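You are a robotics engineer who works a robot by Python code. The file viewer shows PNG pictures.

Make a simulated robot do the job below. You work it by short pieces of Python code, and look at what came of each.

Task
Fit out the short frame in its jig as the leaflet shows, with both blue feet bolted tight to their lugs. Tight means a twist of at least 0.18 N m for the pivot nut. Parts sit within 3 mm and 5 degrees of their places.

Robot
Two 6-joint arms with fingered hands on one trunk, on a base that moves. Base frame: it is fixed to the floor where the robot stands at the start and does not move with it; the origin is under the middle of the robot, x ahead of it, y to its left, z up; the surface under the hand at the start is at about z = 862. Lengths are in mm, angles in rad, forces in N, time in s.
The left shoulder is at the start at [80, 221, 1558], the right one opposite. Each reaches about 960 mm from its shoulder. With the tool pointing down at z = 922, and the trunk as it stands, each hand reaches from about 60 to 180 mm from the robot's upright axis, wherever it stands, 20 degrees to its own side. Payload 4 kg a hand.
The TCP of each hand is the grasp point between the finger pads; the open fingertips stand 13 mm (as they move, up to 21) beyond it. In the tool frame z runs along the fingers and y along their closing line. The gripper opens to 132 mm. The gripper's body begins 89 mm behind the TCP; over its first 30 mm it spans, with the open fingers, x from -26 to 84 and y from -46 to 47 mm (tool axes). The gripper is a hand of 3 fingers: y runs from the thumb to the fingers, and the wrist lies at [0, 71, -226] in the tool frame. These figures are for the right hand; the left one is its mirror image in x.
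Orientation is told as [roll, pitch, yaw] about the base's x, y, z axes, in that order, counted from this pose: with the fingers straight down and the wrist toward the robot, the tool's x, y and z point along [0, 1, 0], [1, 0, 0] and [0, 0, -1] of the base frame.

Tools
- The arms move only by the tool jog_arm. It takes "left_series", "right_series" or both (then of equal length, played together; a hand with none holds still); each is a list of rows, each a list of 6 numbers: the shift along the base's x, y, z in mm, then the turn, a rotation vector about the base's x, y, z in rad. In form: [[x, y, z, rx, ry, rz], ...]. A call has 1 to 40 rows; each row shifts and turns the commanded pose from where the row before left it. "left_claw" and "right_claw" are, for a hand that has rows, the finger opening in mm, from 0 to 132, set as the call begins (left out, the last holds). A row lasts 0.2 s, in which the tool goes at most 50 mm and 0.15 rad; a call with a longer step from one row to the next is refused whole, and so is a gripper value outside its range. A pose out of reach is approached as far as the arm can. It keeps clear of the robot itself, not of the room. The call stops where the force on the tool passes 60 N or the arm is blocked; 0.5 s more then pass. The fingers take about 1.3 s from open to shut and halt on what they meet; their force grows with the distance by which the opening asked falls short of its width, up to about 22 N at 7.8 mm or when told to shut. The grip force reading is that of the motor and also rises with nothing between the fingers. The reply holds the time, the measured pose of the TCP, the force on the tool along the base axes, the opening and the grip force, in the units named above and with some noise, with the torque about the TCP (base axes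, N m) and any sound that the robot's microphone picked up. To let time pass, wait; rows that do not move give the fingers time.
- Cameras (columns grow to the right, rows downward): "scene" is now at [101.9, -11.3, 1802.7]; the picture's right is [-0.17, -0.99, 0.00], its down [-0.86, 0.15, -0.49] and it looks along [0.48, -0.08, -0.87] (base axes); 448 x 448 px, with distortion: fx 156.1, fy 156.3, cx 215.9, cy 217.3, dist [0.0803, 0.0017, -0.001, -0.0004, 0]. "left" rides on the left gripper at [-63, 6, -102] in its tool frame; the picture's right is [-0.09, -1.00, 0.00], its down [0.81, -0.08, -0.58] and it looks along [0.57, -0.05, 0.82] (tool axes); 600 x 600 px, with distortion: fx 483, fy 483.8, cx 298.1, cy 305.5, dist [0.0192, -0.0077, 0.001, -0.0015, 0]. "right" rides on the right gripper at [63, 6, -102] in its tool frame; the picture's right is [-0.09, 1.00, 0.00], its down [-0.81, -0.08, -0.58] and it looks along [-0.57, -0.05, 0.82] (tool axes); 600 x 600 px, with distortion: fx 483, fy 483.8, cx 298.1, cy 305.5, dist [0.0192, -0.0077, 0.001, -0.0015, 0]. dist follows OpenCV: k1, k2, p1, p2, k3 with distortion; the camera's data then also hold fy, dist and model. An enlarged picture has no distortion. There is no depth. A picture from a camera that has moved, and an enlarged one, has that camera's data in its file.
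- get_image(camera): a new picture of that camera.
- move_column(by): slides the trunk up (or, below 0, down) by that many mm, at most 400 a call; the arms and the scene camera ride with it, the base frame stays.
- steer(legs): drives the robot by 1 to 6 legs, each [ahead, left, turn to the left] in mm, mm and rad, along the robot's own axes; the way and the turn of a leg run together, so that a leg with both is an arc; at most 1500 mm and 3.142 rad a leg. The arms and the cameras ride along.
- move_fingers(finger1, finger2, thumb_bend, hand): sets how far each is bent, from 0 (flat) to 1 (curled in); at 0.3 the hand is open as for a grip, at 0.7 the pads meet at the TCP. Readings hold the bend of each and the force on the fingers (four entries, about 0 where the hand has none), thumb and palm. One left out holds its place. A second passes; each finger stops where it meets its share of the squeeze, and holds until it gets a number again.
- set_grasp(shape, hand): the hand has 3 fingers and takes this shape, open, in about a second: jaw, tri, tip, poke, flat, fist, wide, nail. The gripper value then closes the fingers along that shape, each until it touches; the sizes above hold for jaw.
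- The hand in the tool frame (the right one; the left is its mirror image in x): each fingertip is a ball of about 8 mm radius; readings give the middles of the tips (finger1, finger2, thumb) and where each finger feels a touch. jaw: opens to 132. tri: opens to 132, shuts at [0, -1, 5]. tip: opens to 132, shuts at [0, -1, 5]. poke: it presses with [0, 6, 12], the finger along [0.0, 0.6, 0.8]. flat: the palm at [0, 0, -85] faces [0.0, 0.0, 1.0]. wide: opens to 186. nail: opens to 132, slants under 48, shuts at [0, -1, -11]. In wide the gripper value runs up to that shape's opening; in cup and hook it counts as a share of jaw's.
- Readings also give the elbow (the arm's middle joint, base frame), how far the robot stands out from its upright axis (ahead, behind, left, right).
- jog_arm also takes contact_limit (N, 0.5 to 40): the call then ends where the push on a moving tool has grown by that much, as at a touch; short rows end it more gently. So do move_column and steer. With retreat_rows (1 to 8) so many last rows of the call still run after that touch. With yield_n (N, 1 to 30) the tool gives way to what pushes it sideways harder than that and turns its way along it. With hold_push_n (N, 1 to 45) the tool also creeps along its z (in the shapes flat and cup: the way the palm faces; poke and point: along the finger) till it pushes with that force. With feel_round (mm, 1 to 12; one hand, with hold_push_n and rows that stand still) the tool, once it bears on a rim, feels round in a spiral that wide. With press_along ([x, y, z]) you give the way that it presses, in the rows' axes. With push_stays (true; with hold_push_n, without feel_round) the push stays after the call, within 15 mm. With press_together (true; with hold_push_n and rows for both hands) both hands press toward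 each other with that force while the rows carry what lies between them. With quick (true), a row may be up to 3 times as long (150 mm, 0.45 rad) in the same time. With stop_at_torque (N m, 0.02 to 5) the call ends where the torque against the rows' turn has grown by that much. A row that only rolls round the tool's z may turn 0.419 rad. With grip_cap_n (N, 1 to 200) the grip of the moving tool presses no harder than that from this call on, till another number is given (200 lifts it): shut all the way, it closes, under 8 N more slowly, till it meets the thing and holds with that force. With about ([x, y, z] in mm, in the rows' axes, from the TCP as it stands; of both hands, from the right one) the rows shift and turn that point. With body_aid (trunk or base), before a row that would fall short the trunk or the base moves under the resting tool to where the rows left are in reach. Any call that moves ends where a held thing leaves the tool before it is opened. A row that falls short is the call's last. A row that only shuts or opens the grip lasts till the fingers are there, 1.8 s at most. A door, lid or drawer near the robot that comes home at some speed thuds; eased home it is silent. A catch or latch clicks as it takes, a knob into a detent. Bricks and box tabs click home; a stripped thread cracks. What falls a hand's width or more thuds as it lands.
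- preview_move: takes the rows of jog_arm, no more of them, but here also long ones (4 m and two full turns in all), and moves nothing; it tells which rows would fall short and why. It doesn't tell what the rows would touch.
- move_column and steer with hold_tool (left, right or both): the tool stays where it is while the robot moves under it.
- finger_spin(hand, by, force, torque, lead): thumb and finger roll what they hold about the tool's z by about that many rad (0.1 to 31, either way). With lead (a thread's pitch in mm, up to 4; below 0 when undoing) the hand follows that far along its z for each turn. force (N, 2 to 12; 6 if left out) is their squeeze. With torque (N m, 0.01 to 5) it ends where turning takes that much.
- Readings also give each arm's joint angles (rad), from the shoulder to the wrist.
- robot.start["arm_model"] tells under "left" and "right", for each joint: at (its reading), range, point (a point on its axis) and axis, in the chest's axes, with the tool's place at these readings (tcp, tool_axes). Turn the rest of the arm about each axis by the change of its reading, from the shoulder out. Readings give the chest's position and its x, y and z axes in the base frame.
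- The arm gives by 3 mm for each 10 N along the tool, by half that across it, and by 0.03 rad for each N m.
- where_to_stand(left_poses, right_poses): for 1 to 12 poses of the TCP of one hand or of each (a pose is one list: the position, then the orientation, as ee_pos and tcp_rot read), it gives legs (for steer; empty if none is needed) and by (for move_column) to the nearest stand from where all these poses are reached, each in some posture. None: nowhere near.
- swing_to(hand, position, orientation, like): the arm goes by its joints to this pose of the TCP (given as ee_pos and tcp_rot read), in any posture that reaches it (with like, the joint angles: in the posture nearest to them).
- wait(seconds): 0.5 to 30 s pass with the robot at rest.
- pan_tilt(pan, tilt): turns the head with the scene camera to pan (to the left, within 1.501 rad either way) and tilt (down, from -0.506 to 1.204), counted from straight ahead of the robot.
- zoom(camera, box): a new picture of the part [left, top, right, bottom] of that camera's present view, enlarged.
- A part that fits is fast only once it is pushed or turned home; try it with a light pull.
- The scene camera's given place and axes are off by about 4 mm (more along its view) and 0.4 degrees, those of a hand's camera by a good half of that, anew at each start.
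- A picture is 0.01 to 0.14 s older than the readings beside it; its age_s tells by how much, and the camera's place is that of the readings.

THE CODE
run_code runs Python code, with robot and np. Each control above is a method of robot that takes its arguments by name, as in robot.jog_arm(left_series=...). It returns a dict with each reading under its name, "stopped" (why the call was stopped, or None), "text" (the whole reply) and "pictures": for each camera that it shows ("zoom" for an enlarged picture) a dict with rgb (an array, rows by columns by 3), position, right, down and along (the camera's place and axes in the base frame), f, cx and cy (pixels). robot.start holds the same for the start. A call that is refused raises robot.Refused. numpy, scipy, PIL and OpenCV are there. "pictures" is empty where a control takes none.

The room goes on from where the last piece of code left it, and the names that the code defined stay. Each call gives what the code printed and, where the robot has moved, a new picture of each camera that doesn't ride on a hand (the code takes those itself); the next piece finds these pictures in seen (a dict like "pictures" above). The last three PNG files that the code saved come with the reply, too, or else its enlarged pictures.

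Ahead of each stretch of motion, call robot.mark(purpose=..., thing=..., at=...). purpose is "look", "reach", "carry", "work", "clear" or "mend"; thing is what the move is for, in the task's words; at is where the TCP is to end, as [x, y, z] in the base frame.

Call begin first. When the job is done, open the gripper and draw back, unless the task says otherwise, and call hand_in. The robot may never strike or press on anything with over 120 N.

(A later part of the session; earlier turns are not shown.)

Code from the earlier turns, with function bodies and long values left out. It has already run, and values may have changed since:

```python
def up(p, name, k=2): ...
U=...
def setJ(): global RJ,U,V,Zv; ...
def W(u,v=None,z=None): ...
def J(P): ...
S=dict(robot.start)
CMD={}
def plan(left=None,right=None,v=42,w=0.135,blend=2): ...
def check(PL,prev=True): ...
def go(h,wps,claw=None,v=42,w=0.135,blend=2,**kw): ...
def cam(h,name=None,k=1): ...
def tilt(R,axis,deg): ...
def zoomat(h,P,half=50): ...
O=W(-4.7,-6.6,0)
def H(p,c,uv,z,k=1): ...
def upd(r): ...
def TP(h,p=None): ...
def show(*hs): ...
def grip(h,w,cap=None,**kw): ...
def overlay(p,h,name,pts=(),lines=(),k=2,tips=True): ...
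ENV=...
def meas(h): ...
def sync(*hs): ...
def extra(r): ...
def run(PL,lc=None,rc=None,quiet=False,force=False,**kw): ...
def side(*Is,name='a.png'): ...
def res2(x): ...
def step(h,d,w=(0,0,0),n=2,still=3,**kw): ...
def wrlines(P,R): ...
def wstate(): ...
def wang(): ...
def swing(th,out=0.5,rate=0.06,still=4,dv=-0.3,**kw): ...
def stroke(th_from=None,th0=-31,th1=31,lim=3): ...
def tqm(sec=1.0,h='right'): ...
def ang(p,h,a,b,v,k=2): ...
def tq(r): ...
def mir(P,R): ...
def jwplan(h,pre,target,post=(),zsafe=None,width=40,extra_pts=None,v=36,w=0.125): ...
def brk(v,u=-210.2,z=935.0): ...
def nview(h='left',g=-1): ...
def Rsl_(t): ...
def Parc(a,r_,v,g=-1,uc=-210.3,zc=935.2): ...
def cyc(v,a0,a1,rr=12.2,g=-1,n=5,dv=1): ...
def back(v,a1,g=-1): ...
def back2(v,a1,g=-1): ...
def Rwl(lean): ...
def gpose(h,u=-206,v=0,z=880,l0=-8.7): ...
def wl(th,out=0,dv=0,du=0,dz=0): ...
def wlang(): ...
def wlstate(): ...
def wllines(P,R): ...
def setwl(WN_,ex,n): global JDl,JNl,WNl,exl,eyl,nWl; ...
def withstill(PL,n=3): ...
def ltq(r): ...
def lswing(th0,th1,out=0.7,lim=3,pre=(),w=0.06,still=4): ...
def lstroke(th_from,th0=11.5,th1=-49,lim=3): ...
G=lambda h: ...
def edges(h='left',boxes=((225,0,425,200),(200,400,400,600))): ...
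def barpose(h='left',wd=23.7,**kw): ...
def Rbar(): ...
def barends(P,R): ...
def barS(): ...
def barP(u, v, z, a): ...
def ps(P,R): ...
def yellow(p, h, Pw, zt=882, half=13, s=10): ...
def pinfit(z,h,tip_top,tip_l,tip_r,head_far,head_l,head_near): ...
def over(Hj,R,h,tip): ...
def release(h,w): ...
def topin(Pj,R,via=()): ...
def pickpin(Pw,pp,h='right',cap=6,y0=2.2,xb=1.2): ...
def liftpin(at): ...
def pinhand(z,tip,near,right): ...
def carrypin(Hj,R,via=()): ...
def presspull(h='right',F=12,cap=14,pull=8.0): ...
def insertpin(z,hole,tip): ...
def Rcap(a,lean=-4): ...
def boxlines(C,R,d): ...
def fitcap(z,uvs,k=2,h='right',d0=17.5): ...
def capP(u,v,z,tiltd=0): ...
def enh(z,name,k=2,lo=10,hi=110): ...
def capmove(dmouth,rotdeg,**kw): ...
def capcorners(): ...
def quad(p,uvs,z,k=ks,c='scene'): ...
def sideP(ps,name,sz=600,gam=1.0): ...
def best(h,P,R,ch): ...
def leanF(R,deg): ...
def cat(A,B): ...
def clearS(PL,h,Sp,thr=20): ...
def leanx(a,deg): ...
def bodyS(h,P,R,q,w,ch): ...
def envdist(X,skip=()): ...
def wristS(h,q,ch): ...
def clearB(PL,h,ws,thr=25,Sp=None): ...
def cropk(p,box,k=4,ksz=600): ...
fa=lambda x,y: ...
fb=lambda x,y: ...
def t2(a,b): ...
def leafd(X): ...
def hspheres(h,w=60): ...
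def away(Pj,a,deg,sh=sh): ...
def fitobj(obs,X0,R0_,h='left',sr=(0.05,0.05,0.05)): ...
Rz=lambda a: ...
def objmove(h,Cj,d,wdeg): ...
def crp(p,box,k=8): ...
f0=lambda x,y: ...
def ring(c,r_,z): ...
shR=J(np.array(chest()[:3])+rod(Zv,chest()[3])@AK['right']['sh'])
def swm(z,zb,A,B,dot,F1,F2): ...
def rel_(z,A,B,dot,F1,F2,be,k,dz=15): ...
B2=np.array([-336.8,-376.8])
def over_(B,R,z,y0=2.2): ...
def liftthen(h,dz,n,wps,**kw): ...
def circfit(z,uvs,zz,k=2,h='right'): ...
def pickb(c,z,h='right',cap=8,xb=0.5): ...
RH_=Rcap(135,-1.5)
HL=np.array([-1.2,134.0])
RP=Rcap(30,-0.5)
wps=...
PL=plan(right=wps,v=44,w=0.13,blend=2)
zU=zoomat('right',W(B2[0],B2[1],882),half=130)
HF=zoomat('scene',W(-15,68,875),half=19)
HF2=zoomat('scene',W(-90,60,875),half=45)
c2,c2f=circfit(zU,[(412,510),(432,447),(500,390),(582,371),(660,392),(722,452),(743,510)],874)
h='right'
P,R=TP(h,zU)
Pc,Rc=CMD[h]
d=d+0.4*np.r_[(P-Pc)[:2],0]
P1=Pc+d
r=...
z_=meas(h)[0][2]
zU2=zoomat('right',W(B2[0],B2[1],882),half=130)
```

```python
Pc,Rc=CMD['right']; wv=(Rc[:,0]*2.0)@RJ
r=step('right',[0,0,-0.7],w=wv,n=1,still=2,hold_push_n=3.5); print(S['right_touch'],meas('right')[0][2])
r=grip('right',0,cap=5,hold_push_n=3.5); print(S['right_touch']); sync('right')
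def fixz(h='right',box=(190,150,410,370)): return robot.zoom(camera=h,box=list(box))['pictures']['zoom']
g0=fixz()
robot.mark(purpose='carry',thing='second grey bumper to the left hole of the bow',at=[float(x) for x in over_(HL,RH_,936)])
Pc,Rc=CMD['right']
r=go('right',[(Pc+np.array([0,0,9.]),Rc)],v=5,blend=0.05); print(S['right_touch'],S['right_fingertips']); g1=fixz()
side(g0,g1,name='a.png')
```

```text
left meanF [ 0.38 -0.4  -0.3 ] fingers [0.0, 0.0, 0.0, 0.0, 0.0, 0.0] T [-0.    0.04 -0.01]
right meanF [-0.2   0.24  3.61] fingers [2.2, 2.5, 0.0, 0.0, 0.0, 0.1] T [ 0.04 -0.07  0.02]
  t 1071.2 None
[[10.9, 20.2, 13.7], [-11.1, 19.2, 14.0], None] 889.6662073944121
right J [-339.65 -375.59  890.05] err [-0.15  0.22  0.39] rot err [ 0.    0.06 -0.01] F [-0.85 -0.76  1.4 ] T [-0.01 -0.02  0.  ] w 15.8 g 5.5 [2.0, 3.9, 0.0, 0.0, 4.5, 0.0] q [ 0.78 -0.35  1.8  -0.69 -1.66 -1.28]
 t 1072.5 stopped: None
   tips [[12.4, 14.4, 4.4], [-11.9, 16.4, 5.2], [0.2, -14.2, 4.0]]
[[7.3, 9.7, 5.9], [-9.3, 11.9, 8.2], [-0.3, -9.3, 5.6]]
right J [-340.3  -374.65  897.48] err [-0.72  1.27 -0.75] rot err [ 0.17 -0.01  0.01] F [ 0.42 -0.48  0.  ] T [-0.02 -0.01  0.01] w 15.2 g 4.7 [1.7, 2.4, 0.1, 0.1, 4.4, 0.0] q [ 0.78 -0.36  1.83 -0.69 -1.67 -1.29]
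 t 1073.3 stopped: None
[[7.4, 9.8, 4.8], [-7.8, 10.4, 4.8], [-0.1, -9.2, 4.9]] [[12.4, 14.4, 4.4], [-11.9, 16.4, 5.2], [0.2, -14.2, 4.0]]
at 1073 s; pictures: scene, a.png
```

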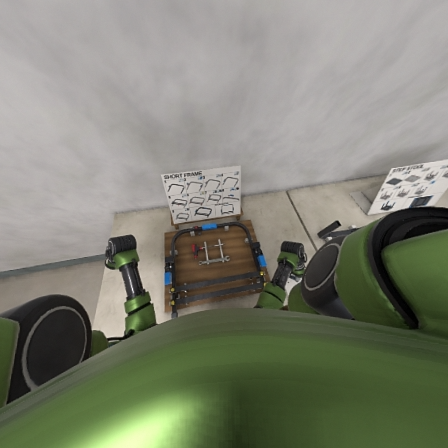

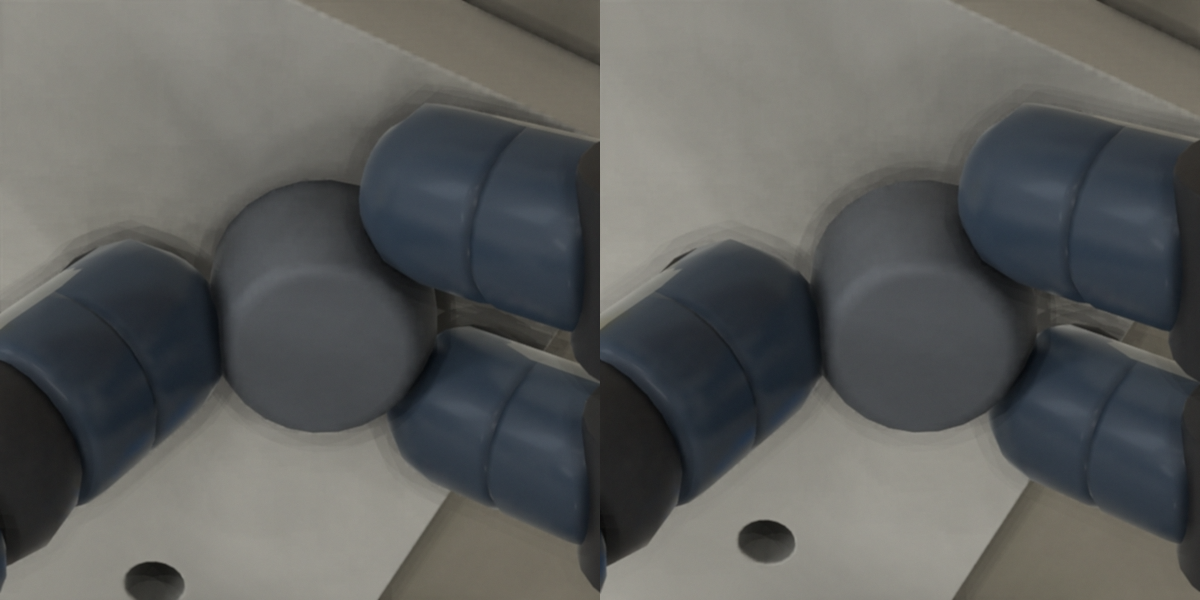

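```python
r=upd(robot.wait(seconds=3)); g2=fixz(); print(S['right_width'],S['right_finger forces'],S['right_touch'])
import cv2
def shift_(a,b,box):
    A=cv2.cvtColor(a['rgb'].astype('uint8'),cv2.COLOR_RGB2GRAY).astype('float32'); B=cv2.cvtColor(b['rgb'].astype('uint8'),cv2.COLOR_RGB2GRAY).astype('float32')
    x0,y0,x1,y1=box; m=cv2.matchTemplate(B[y0-15:y1+15,x0-15:x1+15],A[y0:y1,x0:x1],cv2.TM_CCOEFF_NORMED); iy,ix=np.unravel_index(m.argmax(),m.shape); return ix-15,iy-15,round(float(m.max()),3)
print('top rim',shift_(g1,g2,(240,250,350,310)),'far edge',shift_(g1,g2,(260,400,370,445)),'near edge',shift_(g1,g2,(240,165,345,215)))
side(g1,g2,name='a.png')
```

```text
15.2 [1.8, 2.5, 0.0, 0.1, 4.2, 0.1] [[6.2, 9.3, 5.3], [-8.4, 11.4, 5.1], [-1.0, -8.2, 5.8]]
top rim (np.int64(0), np.int64(0), 0.986) far edge (np.int64(0), np.int64(0), 0.996) near edge (np.int64(0), np.int64(-1), 0.993)
at 1076 s; pictures: scene, a.png
```

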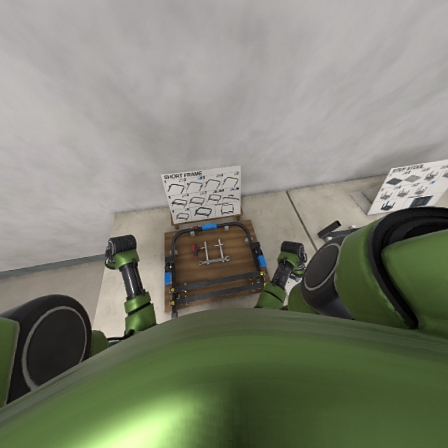

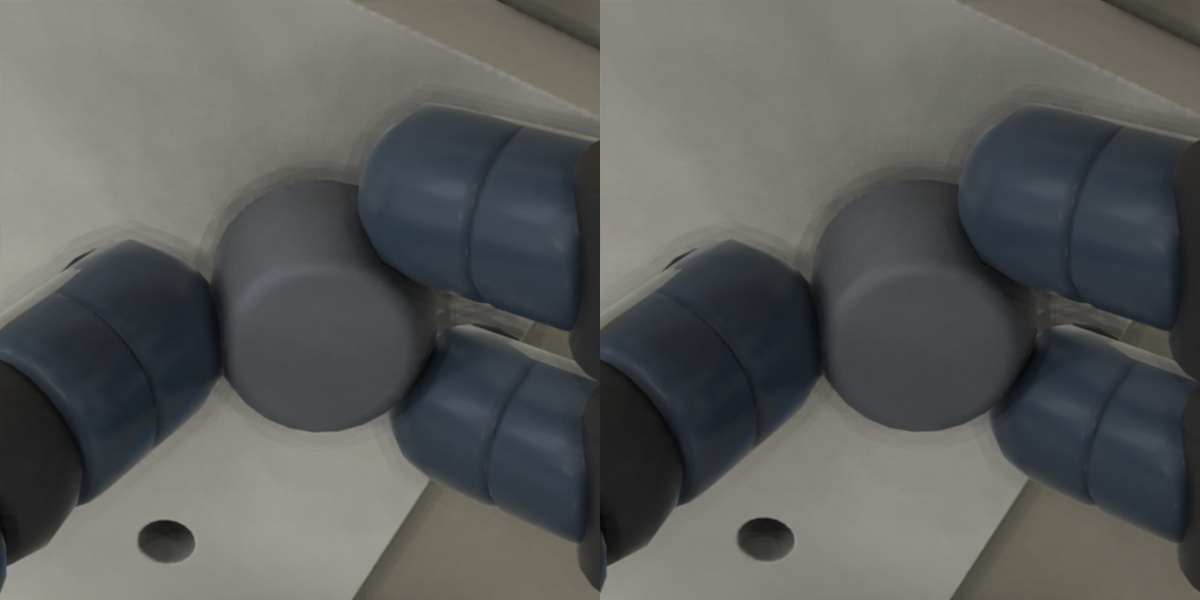

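```python
Rg_=TP('right',g0)[1]; print(Rg_[:,2]@RJ); RH2=tilt(Rg_,Zv,105)
def awayR(Pj,a,deg): 
    P,R=away(Pj,a,deg,shR); return P,R
Pc,Rc=CMD['right']
wps=[(W(-275,-395,950),tilt(Rc,V,-4)),away((-150,-370,992),58,9,shR),away((-62,-210,1005),92,10,shR),away((-30,10,995),122,6,shR),(over_(HL+[-3,-8],RH2,980),RH2),(over_(HL,RH2,971),RH2)]
PL=liftthen('right',18,2,wps,v=42,w=0.13,blend=2); check(PL); clearB(PL,'right',15,thr=30,Sp=np.array([[0,2,14,13.]]))
r=run(PL); print(S['right_touch']); g3=fixz(); side(g2,g3,name='b.png')
zV=zoomat('right',W(HL[0],HL[1],940),half=110); enh(zV,'a.png',k=2,lo=0,hi=170)
```

```text
[-0.02 -0.01 -1.  ]
right 23 rows; end q [-0.73  0.43  1.13 -0.72 -1.53 -1.6 ] min margin 0.19@4 max err 0.000 dq 0.15
every row is in reach
right fingertips at the last pose, as now bent (base frame): [[842.0, 7.0, 966.0], [855.0, 27.0, 966.0], [874.0, -1.0, 967.0]]
right near: {'table': (19, 0), 'bow': (21, 23), 'tray': (-13, 0), 'leaflet': (28, 23), 'switch': (19, 21)}
right J [  0.31 131.93 971.87] err [ 0.04 -0.59  0.87] rot err [ 0.23 -0.4   0.24] F [-0.44  0.38 -1.  ] T [-0.03  0.02 -0.02] w 13.4 g 3.1 [1.2, 2.6, 0.0, 0.1, 3.2, 0.1] q [-0.74  0.41  1.17 -0.72 -1.54 -1.6 ]
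 t 1081.5 stopped: None
[[6.6, 8.9, 6.2], [-7.6, 10.5, 5.5], [0.1, -9.3, 7.4]]
at 1082 s; pictures: scene, b.png, a.png
```

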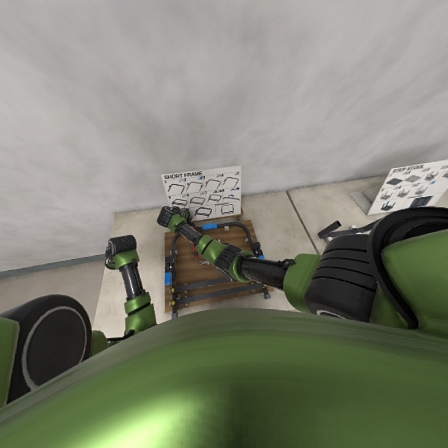

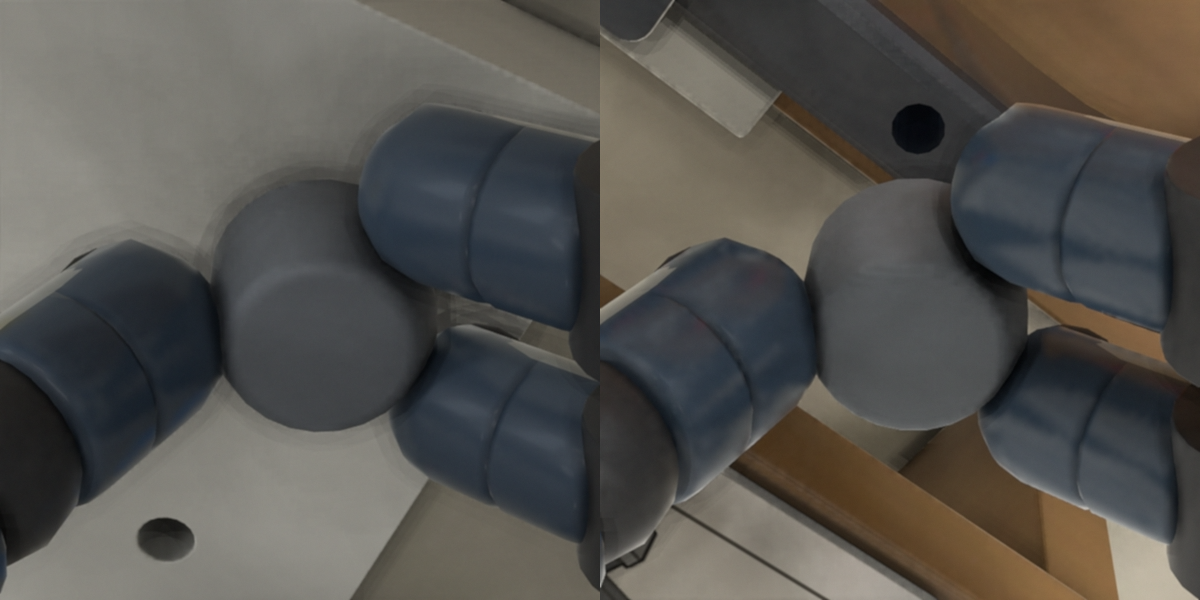

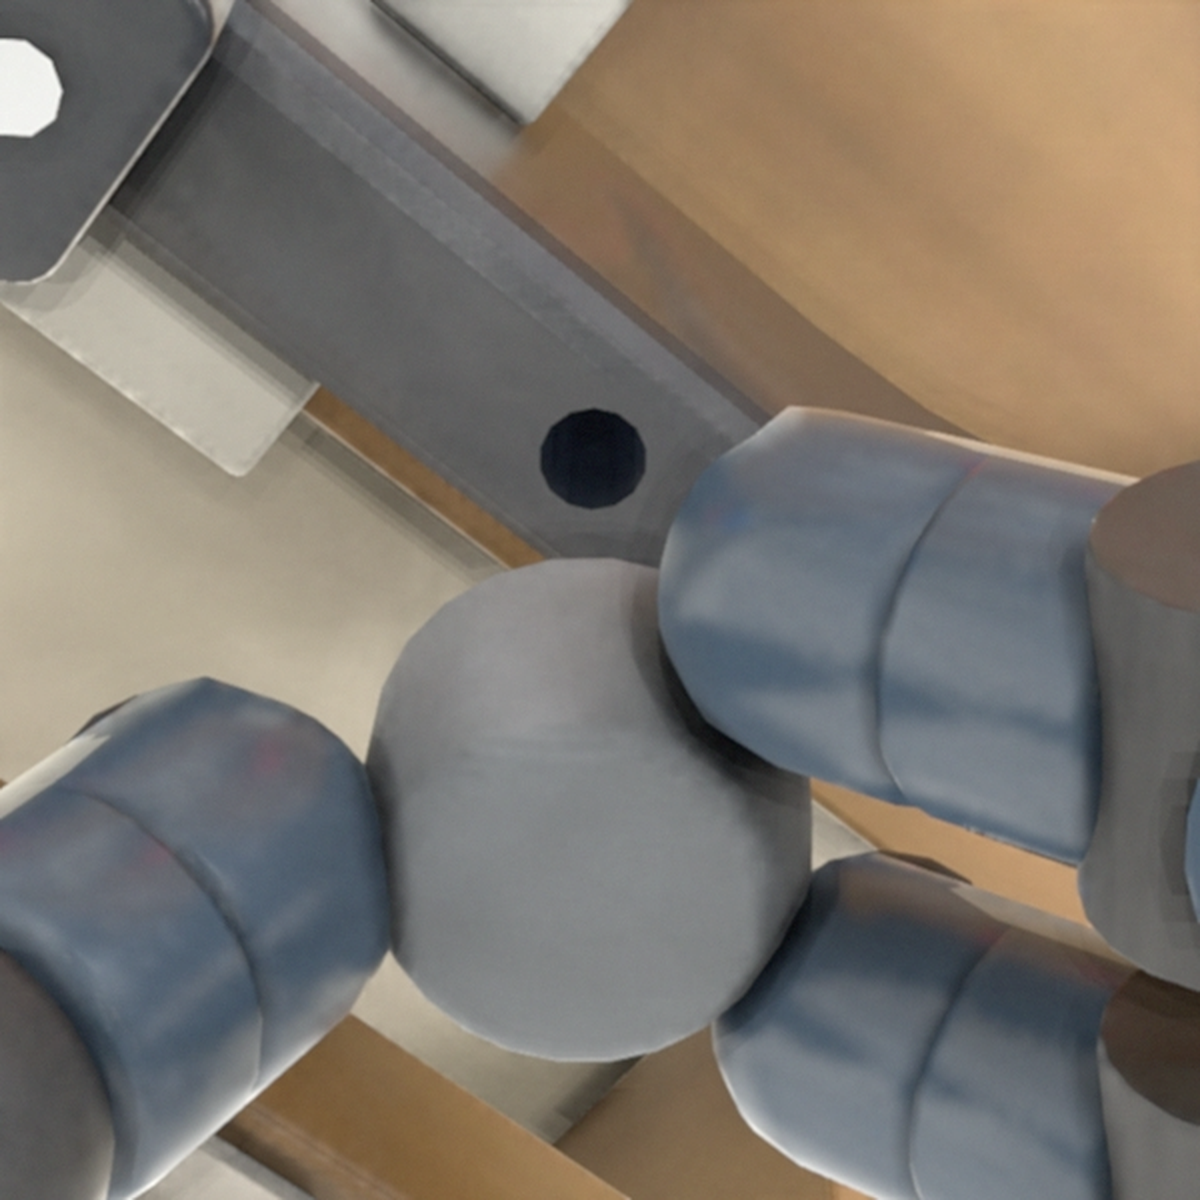

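```python
P,R=TP('right',zV); zb=P[2]-15.4
cb,cbf=circfit(zV,[(368,750),(385,680),(435,610),(520,566),(600,558),(655,568)],zb)
_,ct=circfit(zV,[(400,965),(470,1030),(585,1061),(690,1035)],zb+13)
hh=H(zV,'right',(593,458),920.6,2); d=hh[:2]-cb; print('hole',hh,'d',d); assert np.linalg.norm(d)<4
Pc,Rc=CMD['right']; P1=Pc+RJ@np.r_[d,0]
r=go('right',[(P1+np.array([0,0,-12.]),Rc),(P1+np.array([0,0,-19.]),Rc),(P1+np.array([0,0,-38.]),Rc)],v=5,blend=0.5,contact_limit=2.0)
print(meas('right')[0][2],S['right_touch']); g4=fixz(); side(g3,g4,name='b.png')
zV2=zoomat('right',W(HL[0],HL[1]-8,928),half=130); enh(zV2,'a.png',k=2,lo=0,hi=170)
```

```text
circle [  0.38 134.42  10.84] r=11: [  0.43 134.6 ] res 0.09
  circle [  0.25 134.29   9.39] r=11: [ -1.48 133.51] res 0.05
hole [  0.   134.09 920.6 ] d [-0.43 -0.52]
right J [ -1.16 132.91 937.21] err [-0.4   0.36 -0.34] rot err [-0.06 -0.01 -0.04] F [-0.31 -1.16 -0.8 ] T [-0.02 -0.02 -0.01] w 14.9 g 4.3 [2.0, 1.9, 0.0, 0.1, 3.5, 0.0] q [-0.74  0.42  1.05 -0.73 -1.46 -1.53]
 t 1084.0 stopped: stopped in row 9 (right hand): the force on the tool changed by as much as was asked; the commanded pose now lies on the row's line, as far along as the tool got
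   > heard: snap
   > stopped in row 9 (right hand): the force on the tool changed by as much as was asked; the commanded pose now lies on the row's line, as far along as the tool got
937.5571659399598 [[6.7, 8.8, 5.3], [-7.7, 10.0, 6.2], [0.7, -9.9, 5.5]]
at 1084 s; pictures: scene, b.png, a.png
```

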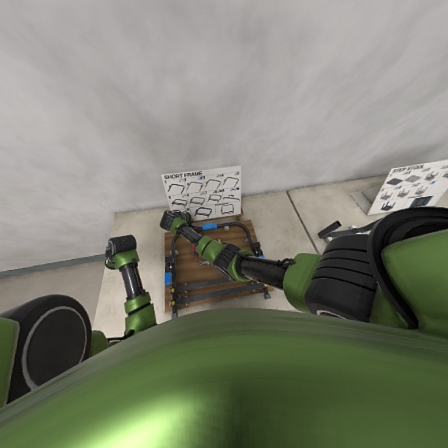

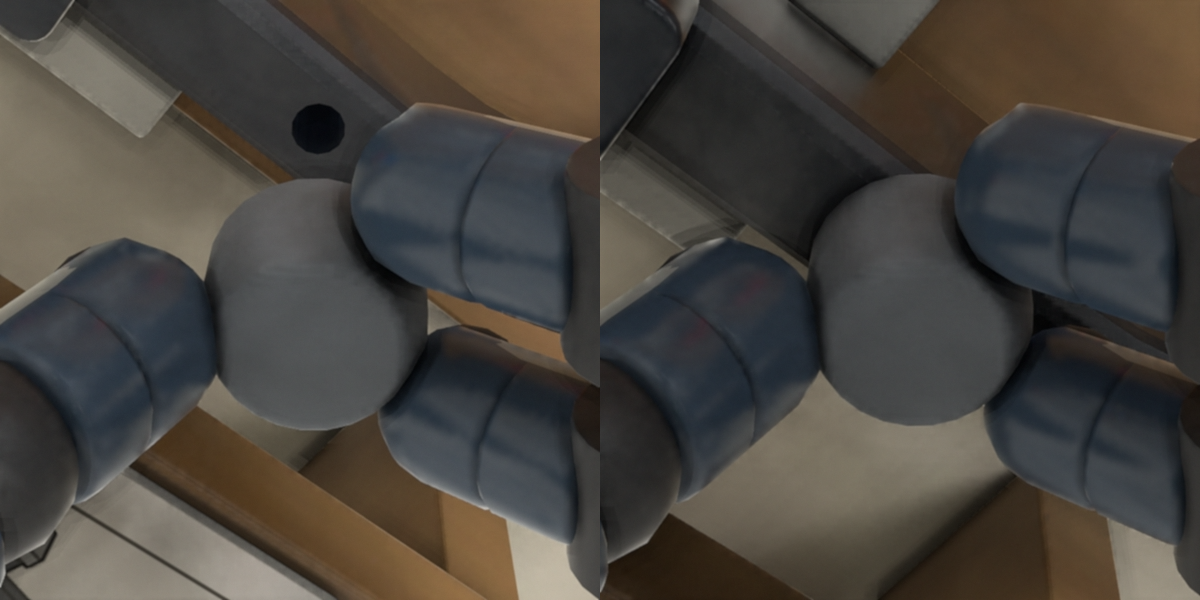

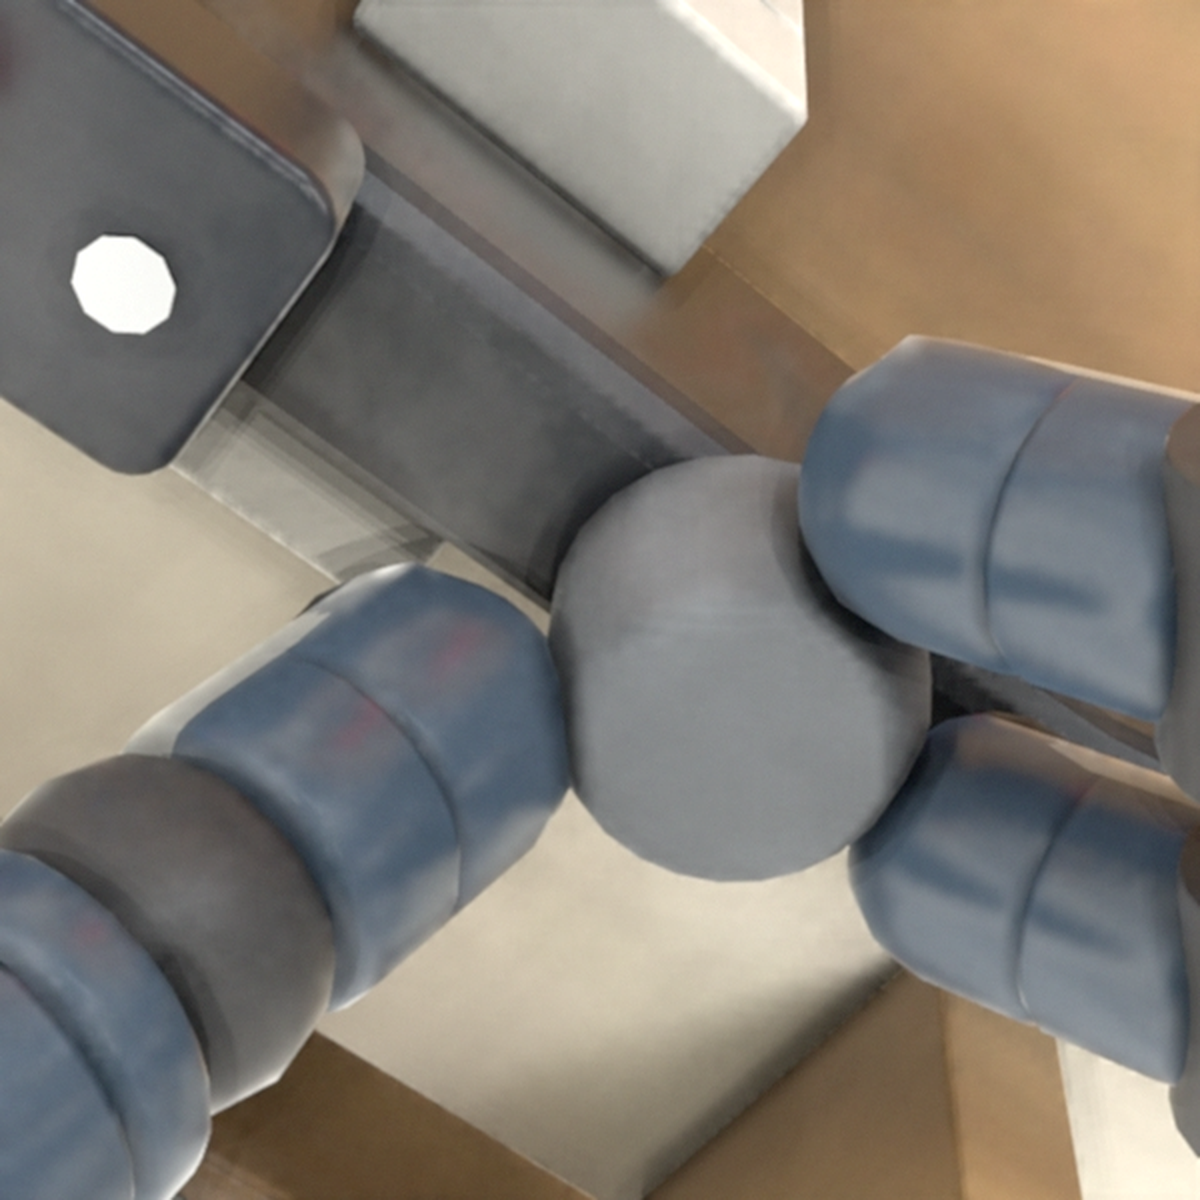

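```python
robot.mark(purpose='work',thing='press the left bumper home',at=[float(x) for x in W(-1,133,935)])
def presscheck(h='right',F=7,cap=8,first=3.6,target=3.0):
    r=upd(robot.jog_arm(**{h+'_series':[[0]*6]*5},hold_push_n=F,press_along=[0,0,-1],grip_cap_n=cap)); sync(h); show(h); extra(r); z0=meas(h)[0][2]
    r=step(h,[0,0,first],n=2,still=3); Fz=r[h+'_mean force'][2]; print(z0,meas(h)[0][2],Fz)
    if 'pop' not in r['text'] and Fz>-2.3:
        dz=float(np.clip((Fz+target)/2.2,0.3,3.0)); r=step(h,[0,0,dz],n=1,still=4); print(dz,meas(h)[0][2],S[h+'_touch'])
    return r
r=presscheck(); g5=fixz(); side(g4,g5,name='b.png')
```

```text
right J [ -0.83 131.82 934.41] err [-0.54 -0.49 -1.04] rot err [-0.02  0.    0.01] F [-2.36 -3.04  6.2 ] T [ 0.02 -0.    0.01] w 15.1 g 8.2 [4.4, 5.4, 0.0, 0.1, 8.7, 0.0] q [-0.74  0.43  1.04 -0.73 -1.46 -1.53]
 t 1085.1 stopped: None
   > left_mean force: [-0.35, -0.15, 0.08]
   > right_mean force: [-0.93, -2.17, 5.76]
left meanF [ 0.13  0.15 -0.03] fingers [0.0, 0.1, 0.1, 0.1, 0.1, 0.1] T [ 0.02  0.03 -0.03]
right meanF [-0.3  -0.66  0.64] fingers [3.4, 3.9, 0.0, 0.0, 7.0, 0.0] T [-0.02 -0.03  0.02]
  t 1086.2 None
935.4560342928348 936.5456950873208 0.64
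left meanF [-0.11 -0.19  0.04] fingers [0.0, 0.0, 0.0, 0.0, 0.0, 0.0] T [ 0.01 -0.01  0.01]
right meanF [ 0.04 -0.42 -2.22] fingers [2.8, 3.7, 0.1, 0.1, 5.8, 0.0] T [0.   0.02 0.01]
  t 1087.3 None
1.6545454545454545 936.9354377886984 [[7.1, 10.3, 6.3], [-7.9, 10.0, 6.4], [0.1, -9.2, 6.1]]
at 1087 s; pictures: scene, b.png
```

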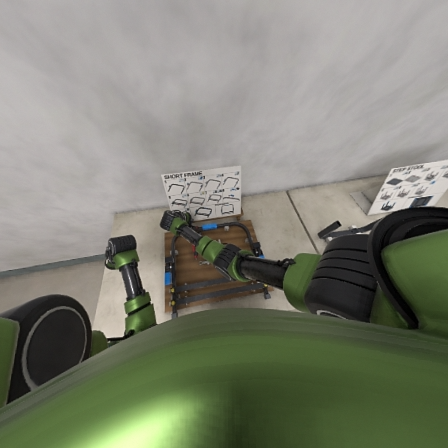

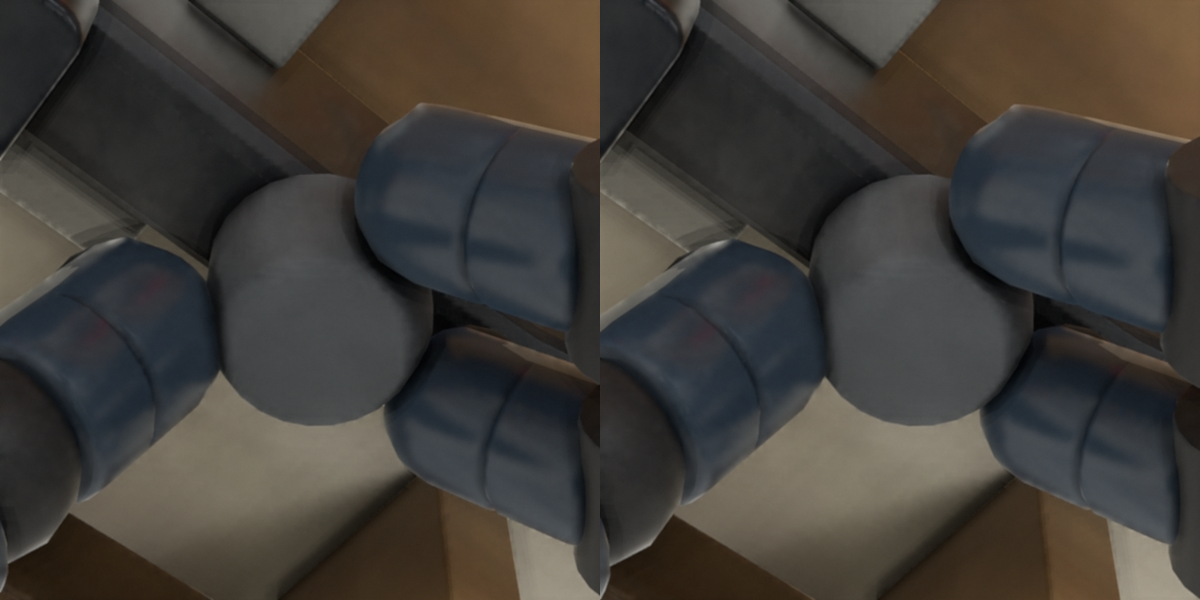

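```python
f=lambda uv,z:H(HF,'scene',uv,z,3).round(1)
print('hole L',f((195,551),920.6))
print('base rim',f((596,627),873.4),f((683,697),873.4),'top rim',f((553,690),873.4),f((628,756),873.4),'peg tip',f((677,620),873.4))
print('block foot',f((328,783),862.4),f((454,765),862.4),'top',f((289,624),902),f((418,603),902),f((296,687),902),f((428,667),902))
print('rail end',[f((785,980),z) for z in (880,885,890)],f((836,971),885))
print('key handle',f((352,1085),900),f((480,1072),900),f((690,1168),897),f((1340,1080),892))
g=lambda uv,z:H(HF2,'scene',uv,z,2).round(1)
print('rail R end',g((606,405),885),'key tip',g((666,450),892),'wrench head',g((692,572),888),g((717,600),888),'block R',g((661,321),862.4),g((698,316),862.4),'leg block R',g((872,440),862.4),g((866,403),902))
print({k:v for k,v in ENV.items() if k=='tools'})
```

```text
hole L [ -0.5 134.  920.6]
base rim [ -5.2  68.4 873.4] [-21.6  54.5 873.4] top rim [-16.2  77.6 873.4] [-31.3  65.7 873.4] peg tip [ -6.3  53.6 873.4]
block foot [-22.7 120.5 862.4] [-23.1  97.5 862.4] top [ -8.4 120.9 902. ] [ -8.2  98.  902. ] [-20.7 120.8 902. ] [-20.8  97.5 902. ]
rail end [array([-80.7,  43.6, 880. ]), array([-82.6,  43.5, 885. ]), array([-84.5,  43.5, 890. ])] [-82.4  34.5 885. ]
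key handle [-94.4 118.4 900. ] [-95.8  96.8 900. ] [-117.6   63.8  897. ] [-119.2  -48.   892. ]
rail R end [-82.1 -49.5 885. ] key tip [-119.5  -79.6  892. ] wrench head [-194.3  -80.2  888. ] [-212.8  -91.2  888. ] block R [-22.3 -97.8 862.4] [ -22.8 -122.5  862.4] leg block R [-125.  -212.9  862.4] [-114.  -204.9  902. ]
{'tools': [(-280, -75), (-95, 130), (0, 903)]}
at 1087 s; pictures: none, as the robot has not moved
```

```python
import inspect
import dis
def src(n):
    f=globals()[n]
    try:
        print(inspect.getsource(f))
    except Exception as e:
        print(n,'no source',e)
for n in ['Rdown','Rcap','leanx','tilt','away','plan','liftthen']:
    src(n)
print(U,V,Zv,O,RJ)
```

```text
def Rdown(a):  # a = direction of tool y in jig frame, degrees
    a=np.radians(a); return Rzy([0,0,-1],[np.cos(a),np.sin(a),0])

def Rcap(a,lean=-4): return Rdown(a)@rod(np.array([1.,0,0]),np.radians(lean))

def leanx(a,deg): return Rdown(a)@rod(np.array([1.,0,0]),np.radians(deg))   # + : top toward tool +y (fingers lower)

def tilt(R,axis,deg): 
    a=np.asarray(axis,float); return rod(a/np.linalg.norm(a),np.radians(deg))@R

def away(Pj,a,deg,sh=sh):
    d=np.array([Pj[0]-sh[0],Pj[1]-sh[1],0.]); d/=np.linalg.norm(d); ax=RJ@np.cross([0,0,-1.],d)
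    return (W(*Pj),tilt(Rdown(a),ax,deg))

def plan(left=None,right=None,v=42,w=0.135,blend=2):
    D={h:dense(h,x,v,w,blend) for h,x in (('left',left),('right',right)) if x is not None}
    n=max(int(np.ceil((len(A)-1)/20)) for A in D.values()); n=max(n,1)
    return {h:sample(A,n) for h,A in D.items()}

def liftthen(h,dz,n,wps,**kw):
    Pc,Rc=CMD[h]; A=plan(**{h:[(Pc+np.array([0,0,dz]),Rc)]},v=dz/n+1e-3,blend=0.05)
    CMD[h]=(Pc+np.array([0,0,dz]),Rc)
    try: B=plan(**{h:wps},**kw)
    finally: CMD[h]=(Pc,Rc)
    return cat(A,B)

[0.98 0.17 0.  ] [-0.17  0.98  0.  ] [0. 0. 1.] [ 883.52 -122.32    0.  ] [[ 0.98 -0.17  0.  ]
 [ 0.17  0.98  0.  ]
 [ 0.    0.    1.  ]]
at 1087 s; pictures: none, as the robot has not moved
```

```python
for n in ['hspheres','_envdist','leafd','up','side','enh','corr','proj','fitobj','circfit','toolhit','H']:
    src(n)
p=cam('scene','sc.png',2)
z=zoomat('scene',W(-40,60,873),37); up(z,'z1.png',2)
r=cam('right','r.png',1)
```

```text
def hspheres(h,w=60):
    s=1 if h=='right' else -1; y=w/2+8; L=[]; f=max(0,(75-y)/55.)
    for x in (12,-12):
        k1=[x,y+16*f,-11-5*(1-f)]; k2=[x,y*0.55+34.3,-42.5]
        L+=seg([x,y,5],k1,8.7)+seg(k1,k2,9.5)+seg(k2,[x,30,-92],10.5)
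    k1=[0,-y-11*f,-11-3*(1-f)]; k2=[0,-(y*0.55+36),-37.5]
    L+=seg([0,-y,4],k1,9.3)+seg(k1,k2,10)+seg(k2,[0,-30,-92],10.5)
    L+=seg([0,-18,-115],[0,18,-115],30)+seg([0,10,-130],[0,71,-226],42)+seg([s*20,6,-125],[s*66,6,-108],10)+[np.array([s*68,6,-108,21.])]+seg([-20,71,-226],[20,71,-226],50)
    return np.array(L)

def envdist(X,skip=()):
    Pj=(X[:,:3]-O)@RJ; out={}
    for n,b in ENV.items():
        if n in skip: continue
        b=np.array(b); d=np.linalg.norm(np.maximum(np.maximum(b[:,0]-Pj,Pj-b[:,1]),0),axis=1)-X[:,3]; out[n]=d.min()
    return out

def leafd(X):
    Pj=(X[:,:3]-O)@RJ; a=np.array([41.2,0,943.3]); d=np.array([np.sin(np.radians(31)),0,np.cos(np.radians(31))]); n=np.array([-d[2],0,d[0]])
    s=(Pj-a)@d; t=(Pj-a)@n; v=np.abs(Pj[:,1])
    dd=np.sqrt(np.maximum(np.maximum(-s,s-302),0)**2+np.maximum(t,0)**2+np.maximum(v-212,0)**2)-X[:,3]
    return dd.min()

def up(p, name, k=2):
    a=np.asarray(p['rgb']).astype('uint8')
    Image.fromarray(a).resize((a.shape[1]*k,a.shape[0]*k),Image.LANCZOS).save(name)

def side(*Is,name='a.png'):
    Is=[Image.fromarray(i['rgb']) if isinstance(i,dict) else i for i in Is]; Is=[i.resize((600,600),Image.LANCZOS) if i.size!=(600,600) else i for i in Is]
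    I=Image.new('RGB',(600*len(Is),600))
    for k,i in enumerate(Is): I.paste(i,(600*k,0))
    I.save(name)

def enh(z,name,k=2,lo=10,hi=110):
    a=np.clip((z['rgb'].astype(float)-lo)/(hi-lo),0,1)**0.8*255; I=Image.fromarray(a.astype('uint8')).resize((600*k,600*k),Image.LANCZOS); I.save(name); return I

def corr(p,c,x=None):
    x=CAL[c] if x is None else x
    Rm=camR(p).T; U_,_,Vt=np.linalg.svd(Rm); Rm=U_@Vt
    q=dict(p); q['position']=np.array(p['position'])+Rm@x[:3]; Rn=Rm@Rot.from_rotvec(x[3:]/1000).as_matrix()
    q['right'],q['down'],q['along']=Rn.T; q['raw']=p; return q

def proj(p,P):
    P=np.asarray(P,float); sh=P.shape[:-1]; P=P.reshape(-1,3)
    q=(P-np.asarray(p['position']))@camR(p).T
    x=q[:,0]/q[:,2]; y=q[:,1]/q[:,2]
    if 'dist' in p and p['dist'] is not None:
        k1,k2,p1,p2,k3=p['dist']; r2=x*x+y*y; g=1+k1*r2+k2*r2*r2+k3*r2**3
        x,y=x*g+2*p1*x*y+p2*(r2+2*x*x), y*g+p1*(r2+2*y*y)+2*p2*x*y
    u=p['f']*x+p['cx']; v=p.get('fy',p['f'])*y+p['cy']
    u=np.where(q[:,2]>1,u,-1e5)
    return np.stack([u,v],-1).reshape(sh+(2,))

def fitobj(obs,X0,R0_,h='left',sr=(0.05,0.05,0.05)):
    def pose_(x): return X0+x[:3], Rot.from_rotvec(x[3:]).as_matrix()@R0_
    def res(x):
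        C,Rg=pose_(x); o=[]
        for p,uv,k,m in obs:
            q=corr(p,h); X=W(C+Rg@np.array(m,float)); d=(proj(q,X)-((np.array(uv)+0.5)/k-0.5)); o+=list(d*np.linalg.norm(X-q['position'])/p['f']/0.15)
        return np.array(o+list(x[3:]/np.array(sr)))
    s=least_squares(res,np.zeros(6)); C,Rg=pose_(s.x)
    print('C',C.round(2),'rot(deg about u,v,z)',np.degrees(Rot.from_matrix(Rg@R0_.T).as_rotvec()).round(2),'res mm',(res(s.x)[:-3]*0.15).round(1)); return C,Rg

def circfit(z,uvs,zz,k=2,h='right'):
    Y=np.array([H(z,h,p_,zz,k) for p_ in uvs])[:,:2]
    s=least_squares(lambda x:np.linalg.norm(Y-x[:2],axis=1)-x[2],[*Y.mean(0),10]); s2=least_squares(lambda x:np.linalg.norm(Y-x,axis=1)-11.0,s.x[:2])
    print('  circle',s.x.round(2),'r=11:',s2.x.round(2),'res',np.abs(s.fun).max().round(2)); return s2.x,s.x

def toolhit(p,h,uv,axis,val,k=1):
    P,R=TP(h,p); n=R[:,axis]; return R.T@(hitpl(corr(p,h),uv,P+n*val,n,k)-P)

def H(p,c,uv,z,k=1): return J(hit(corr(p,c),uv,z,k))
at 1087 s; pictures: sc.png, z1.png, r.png
```

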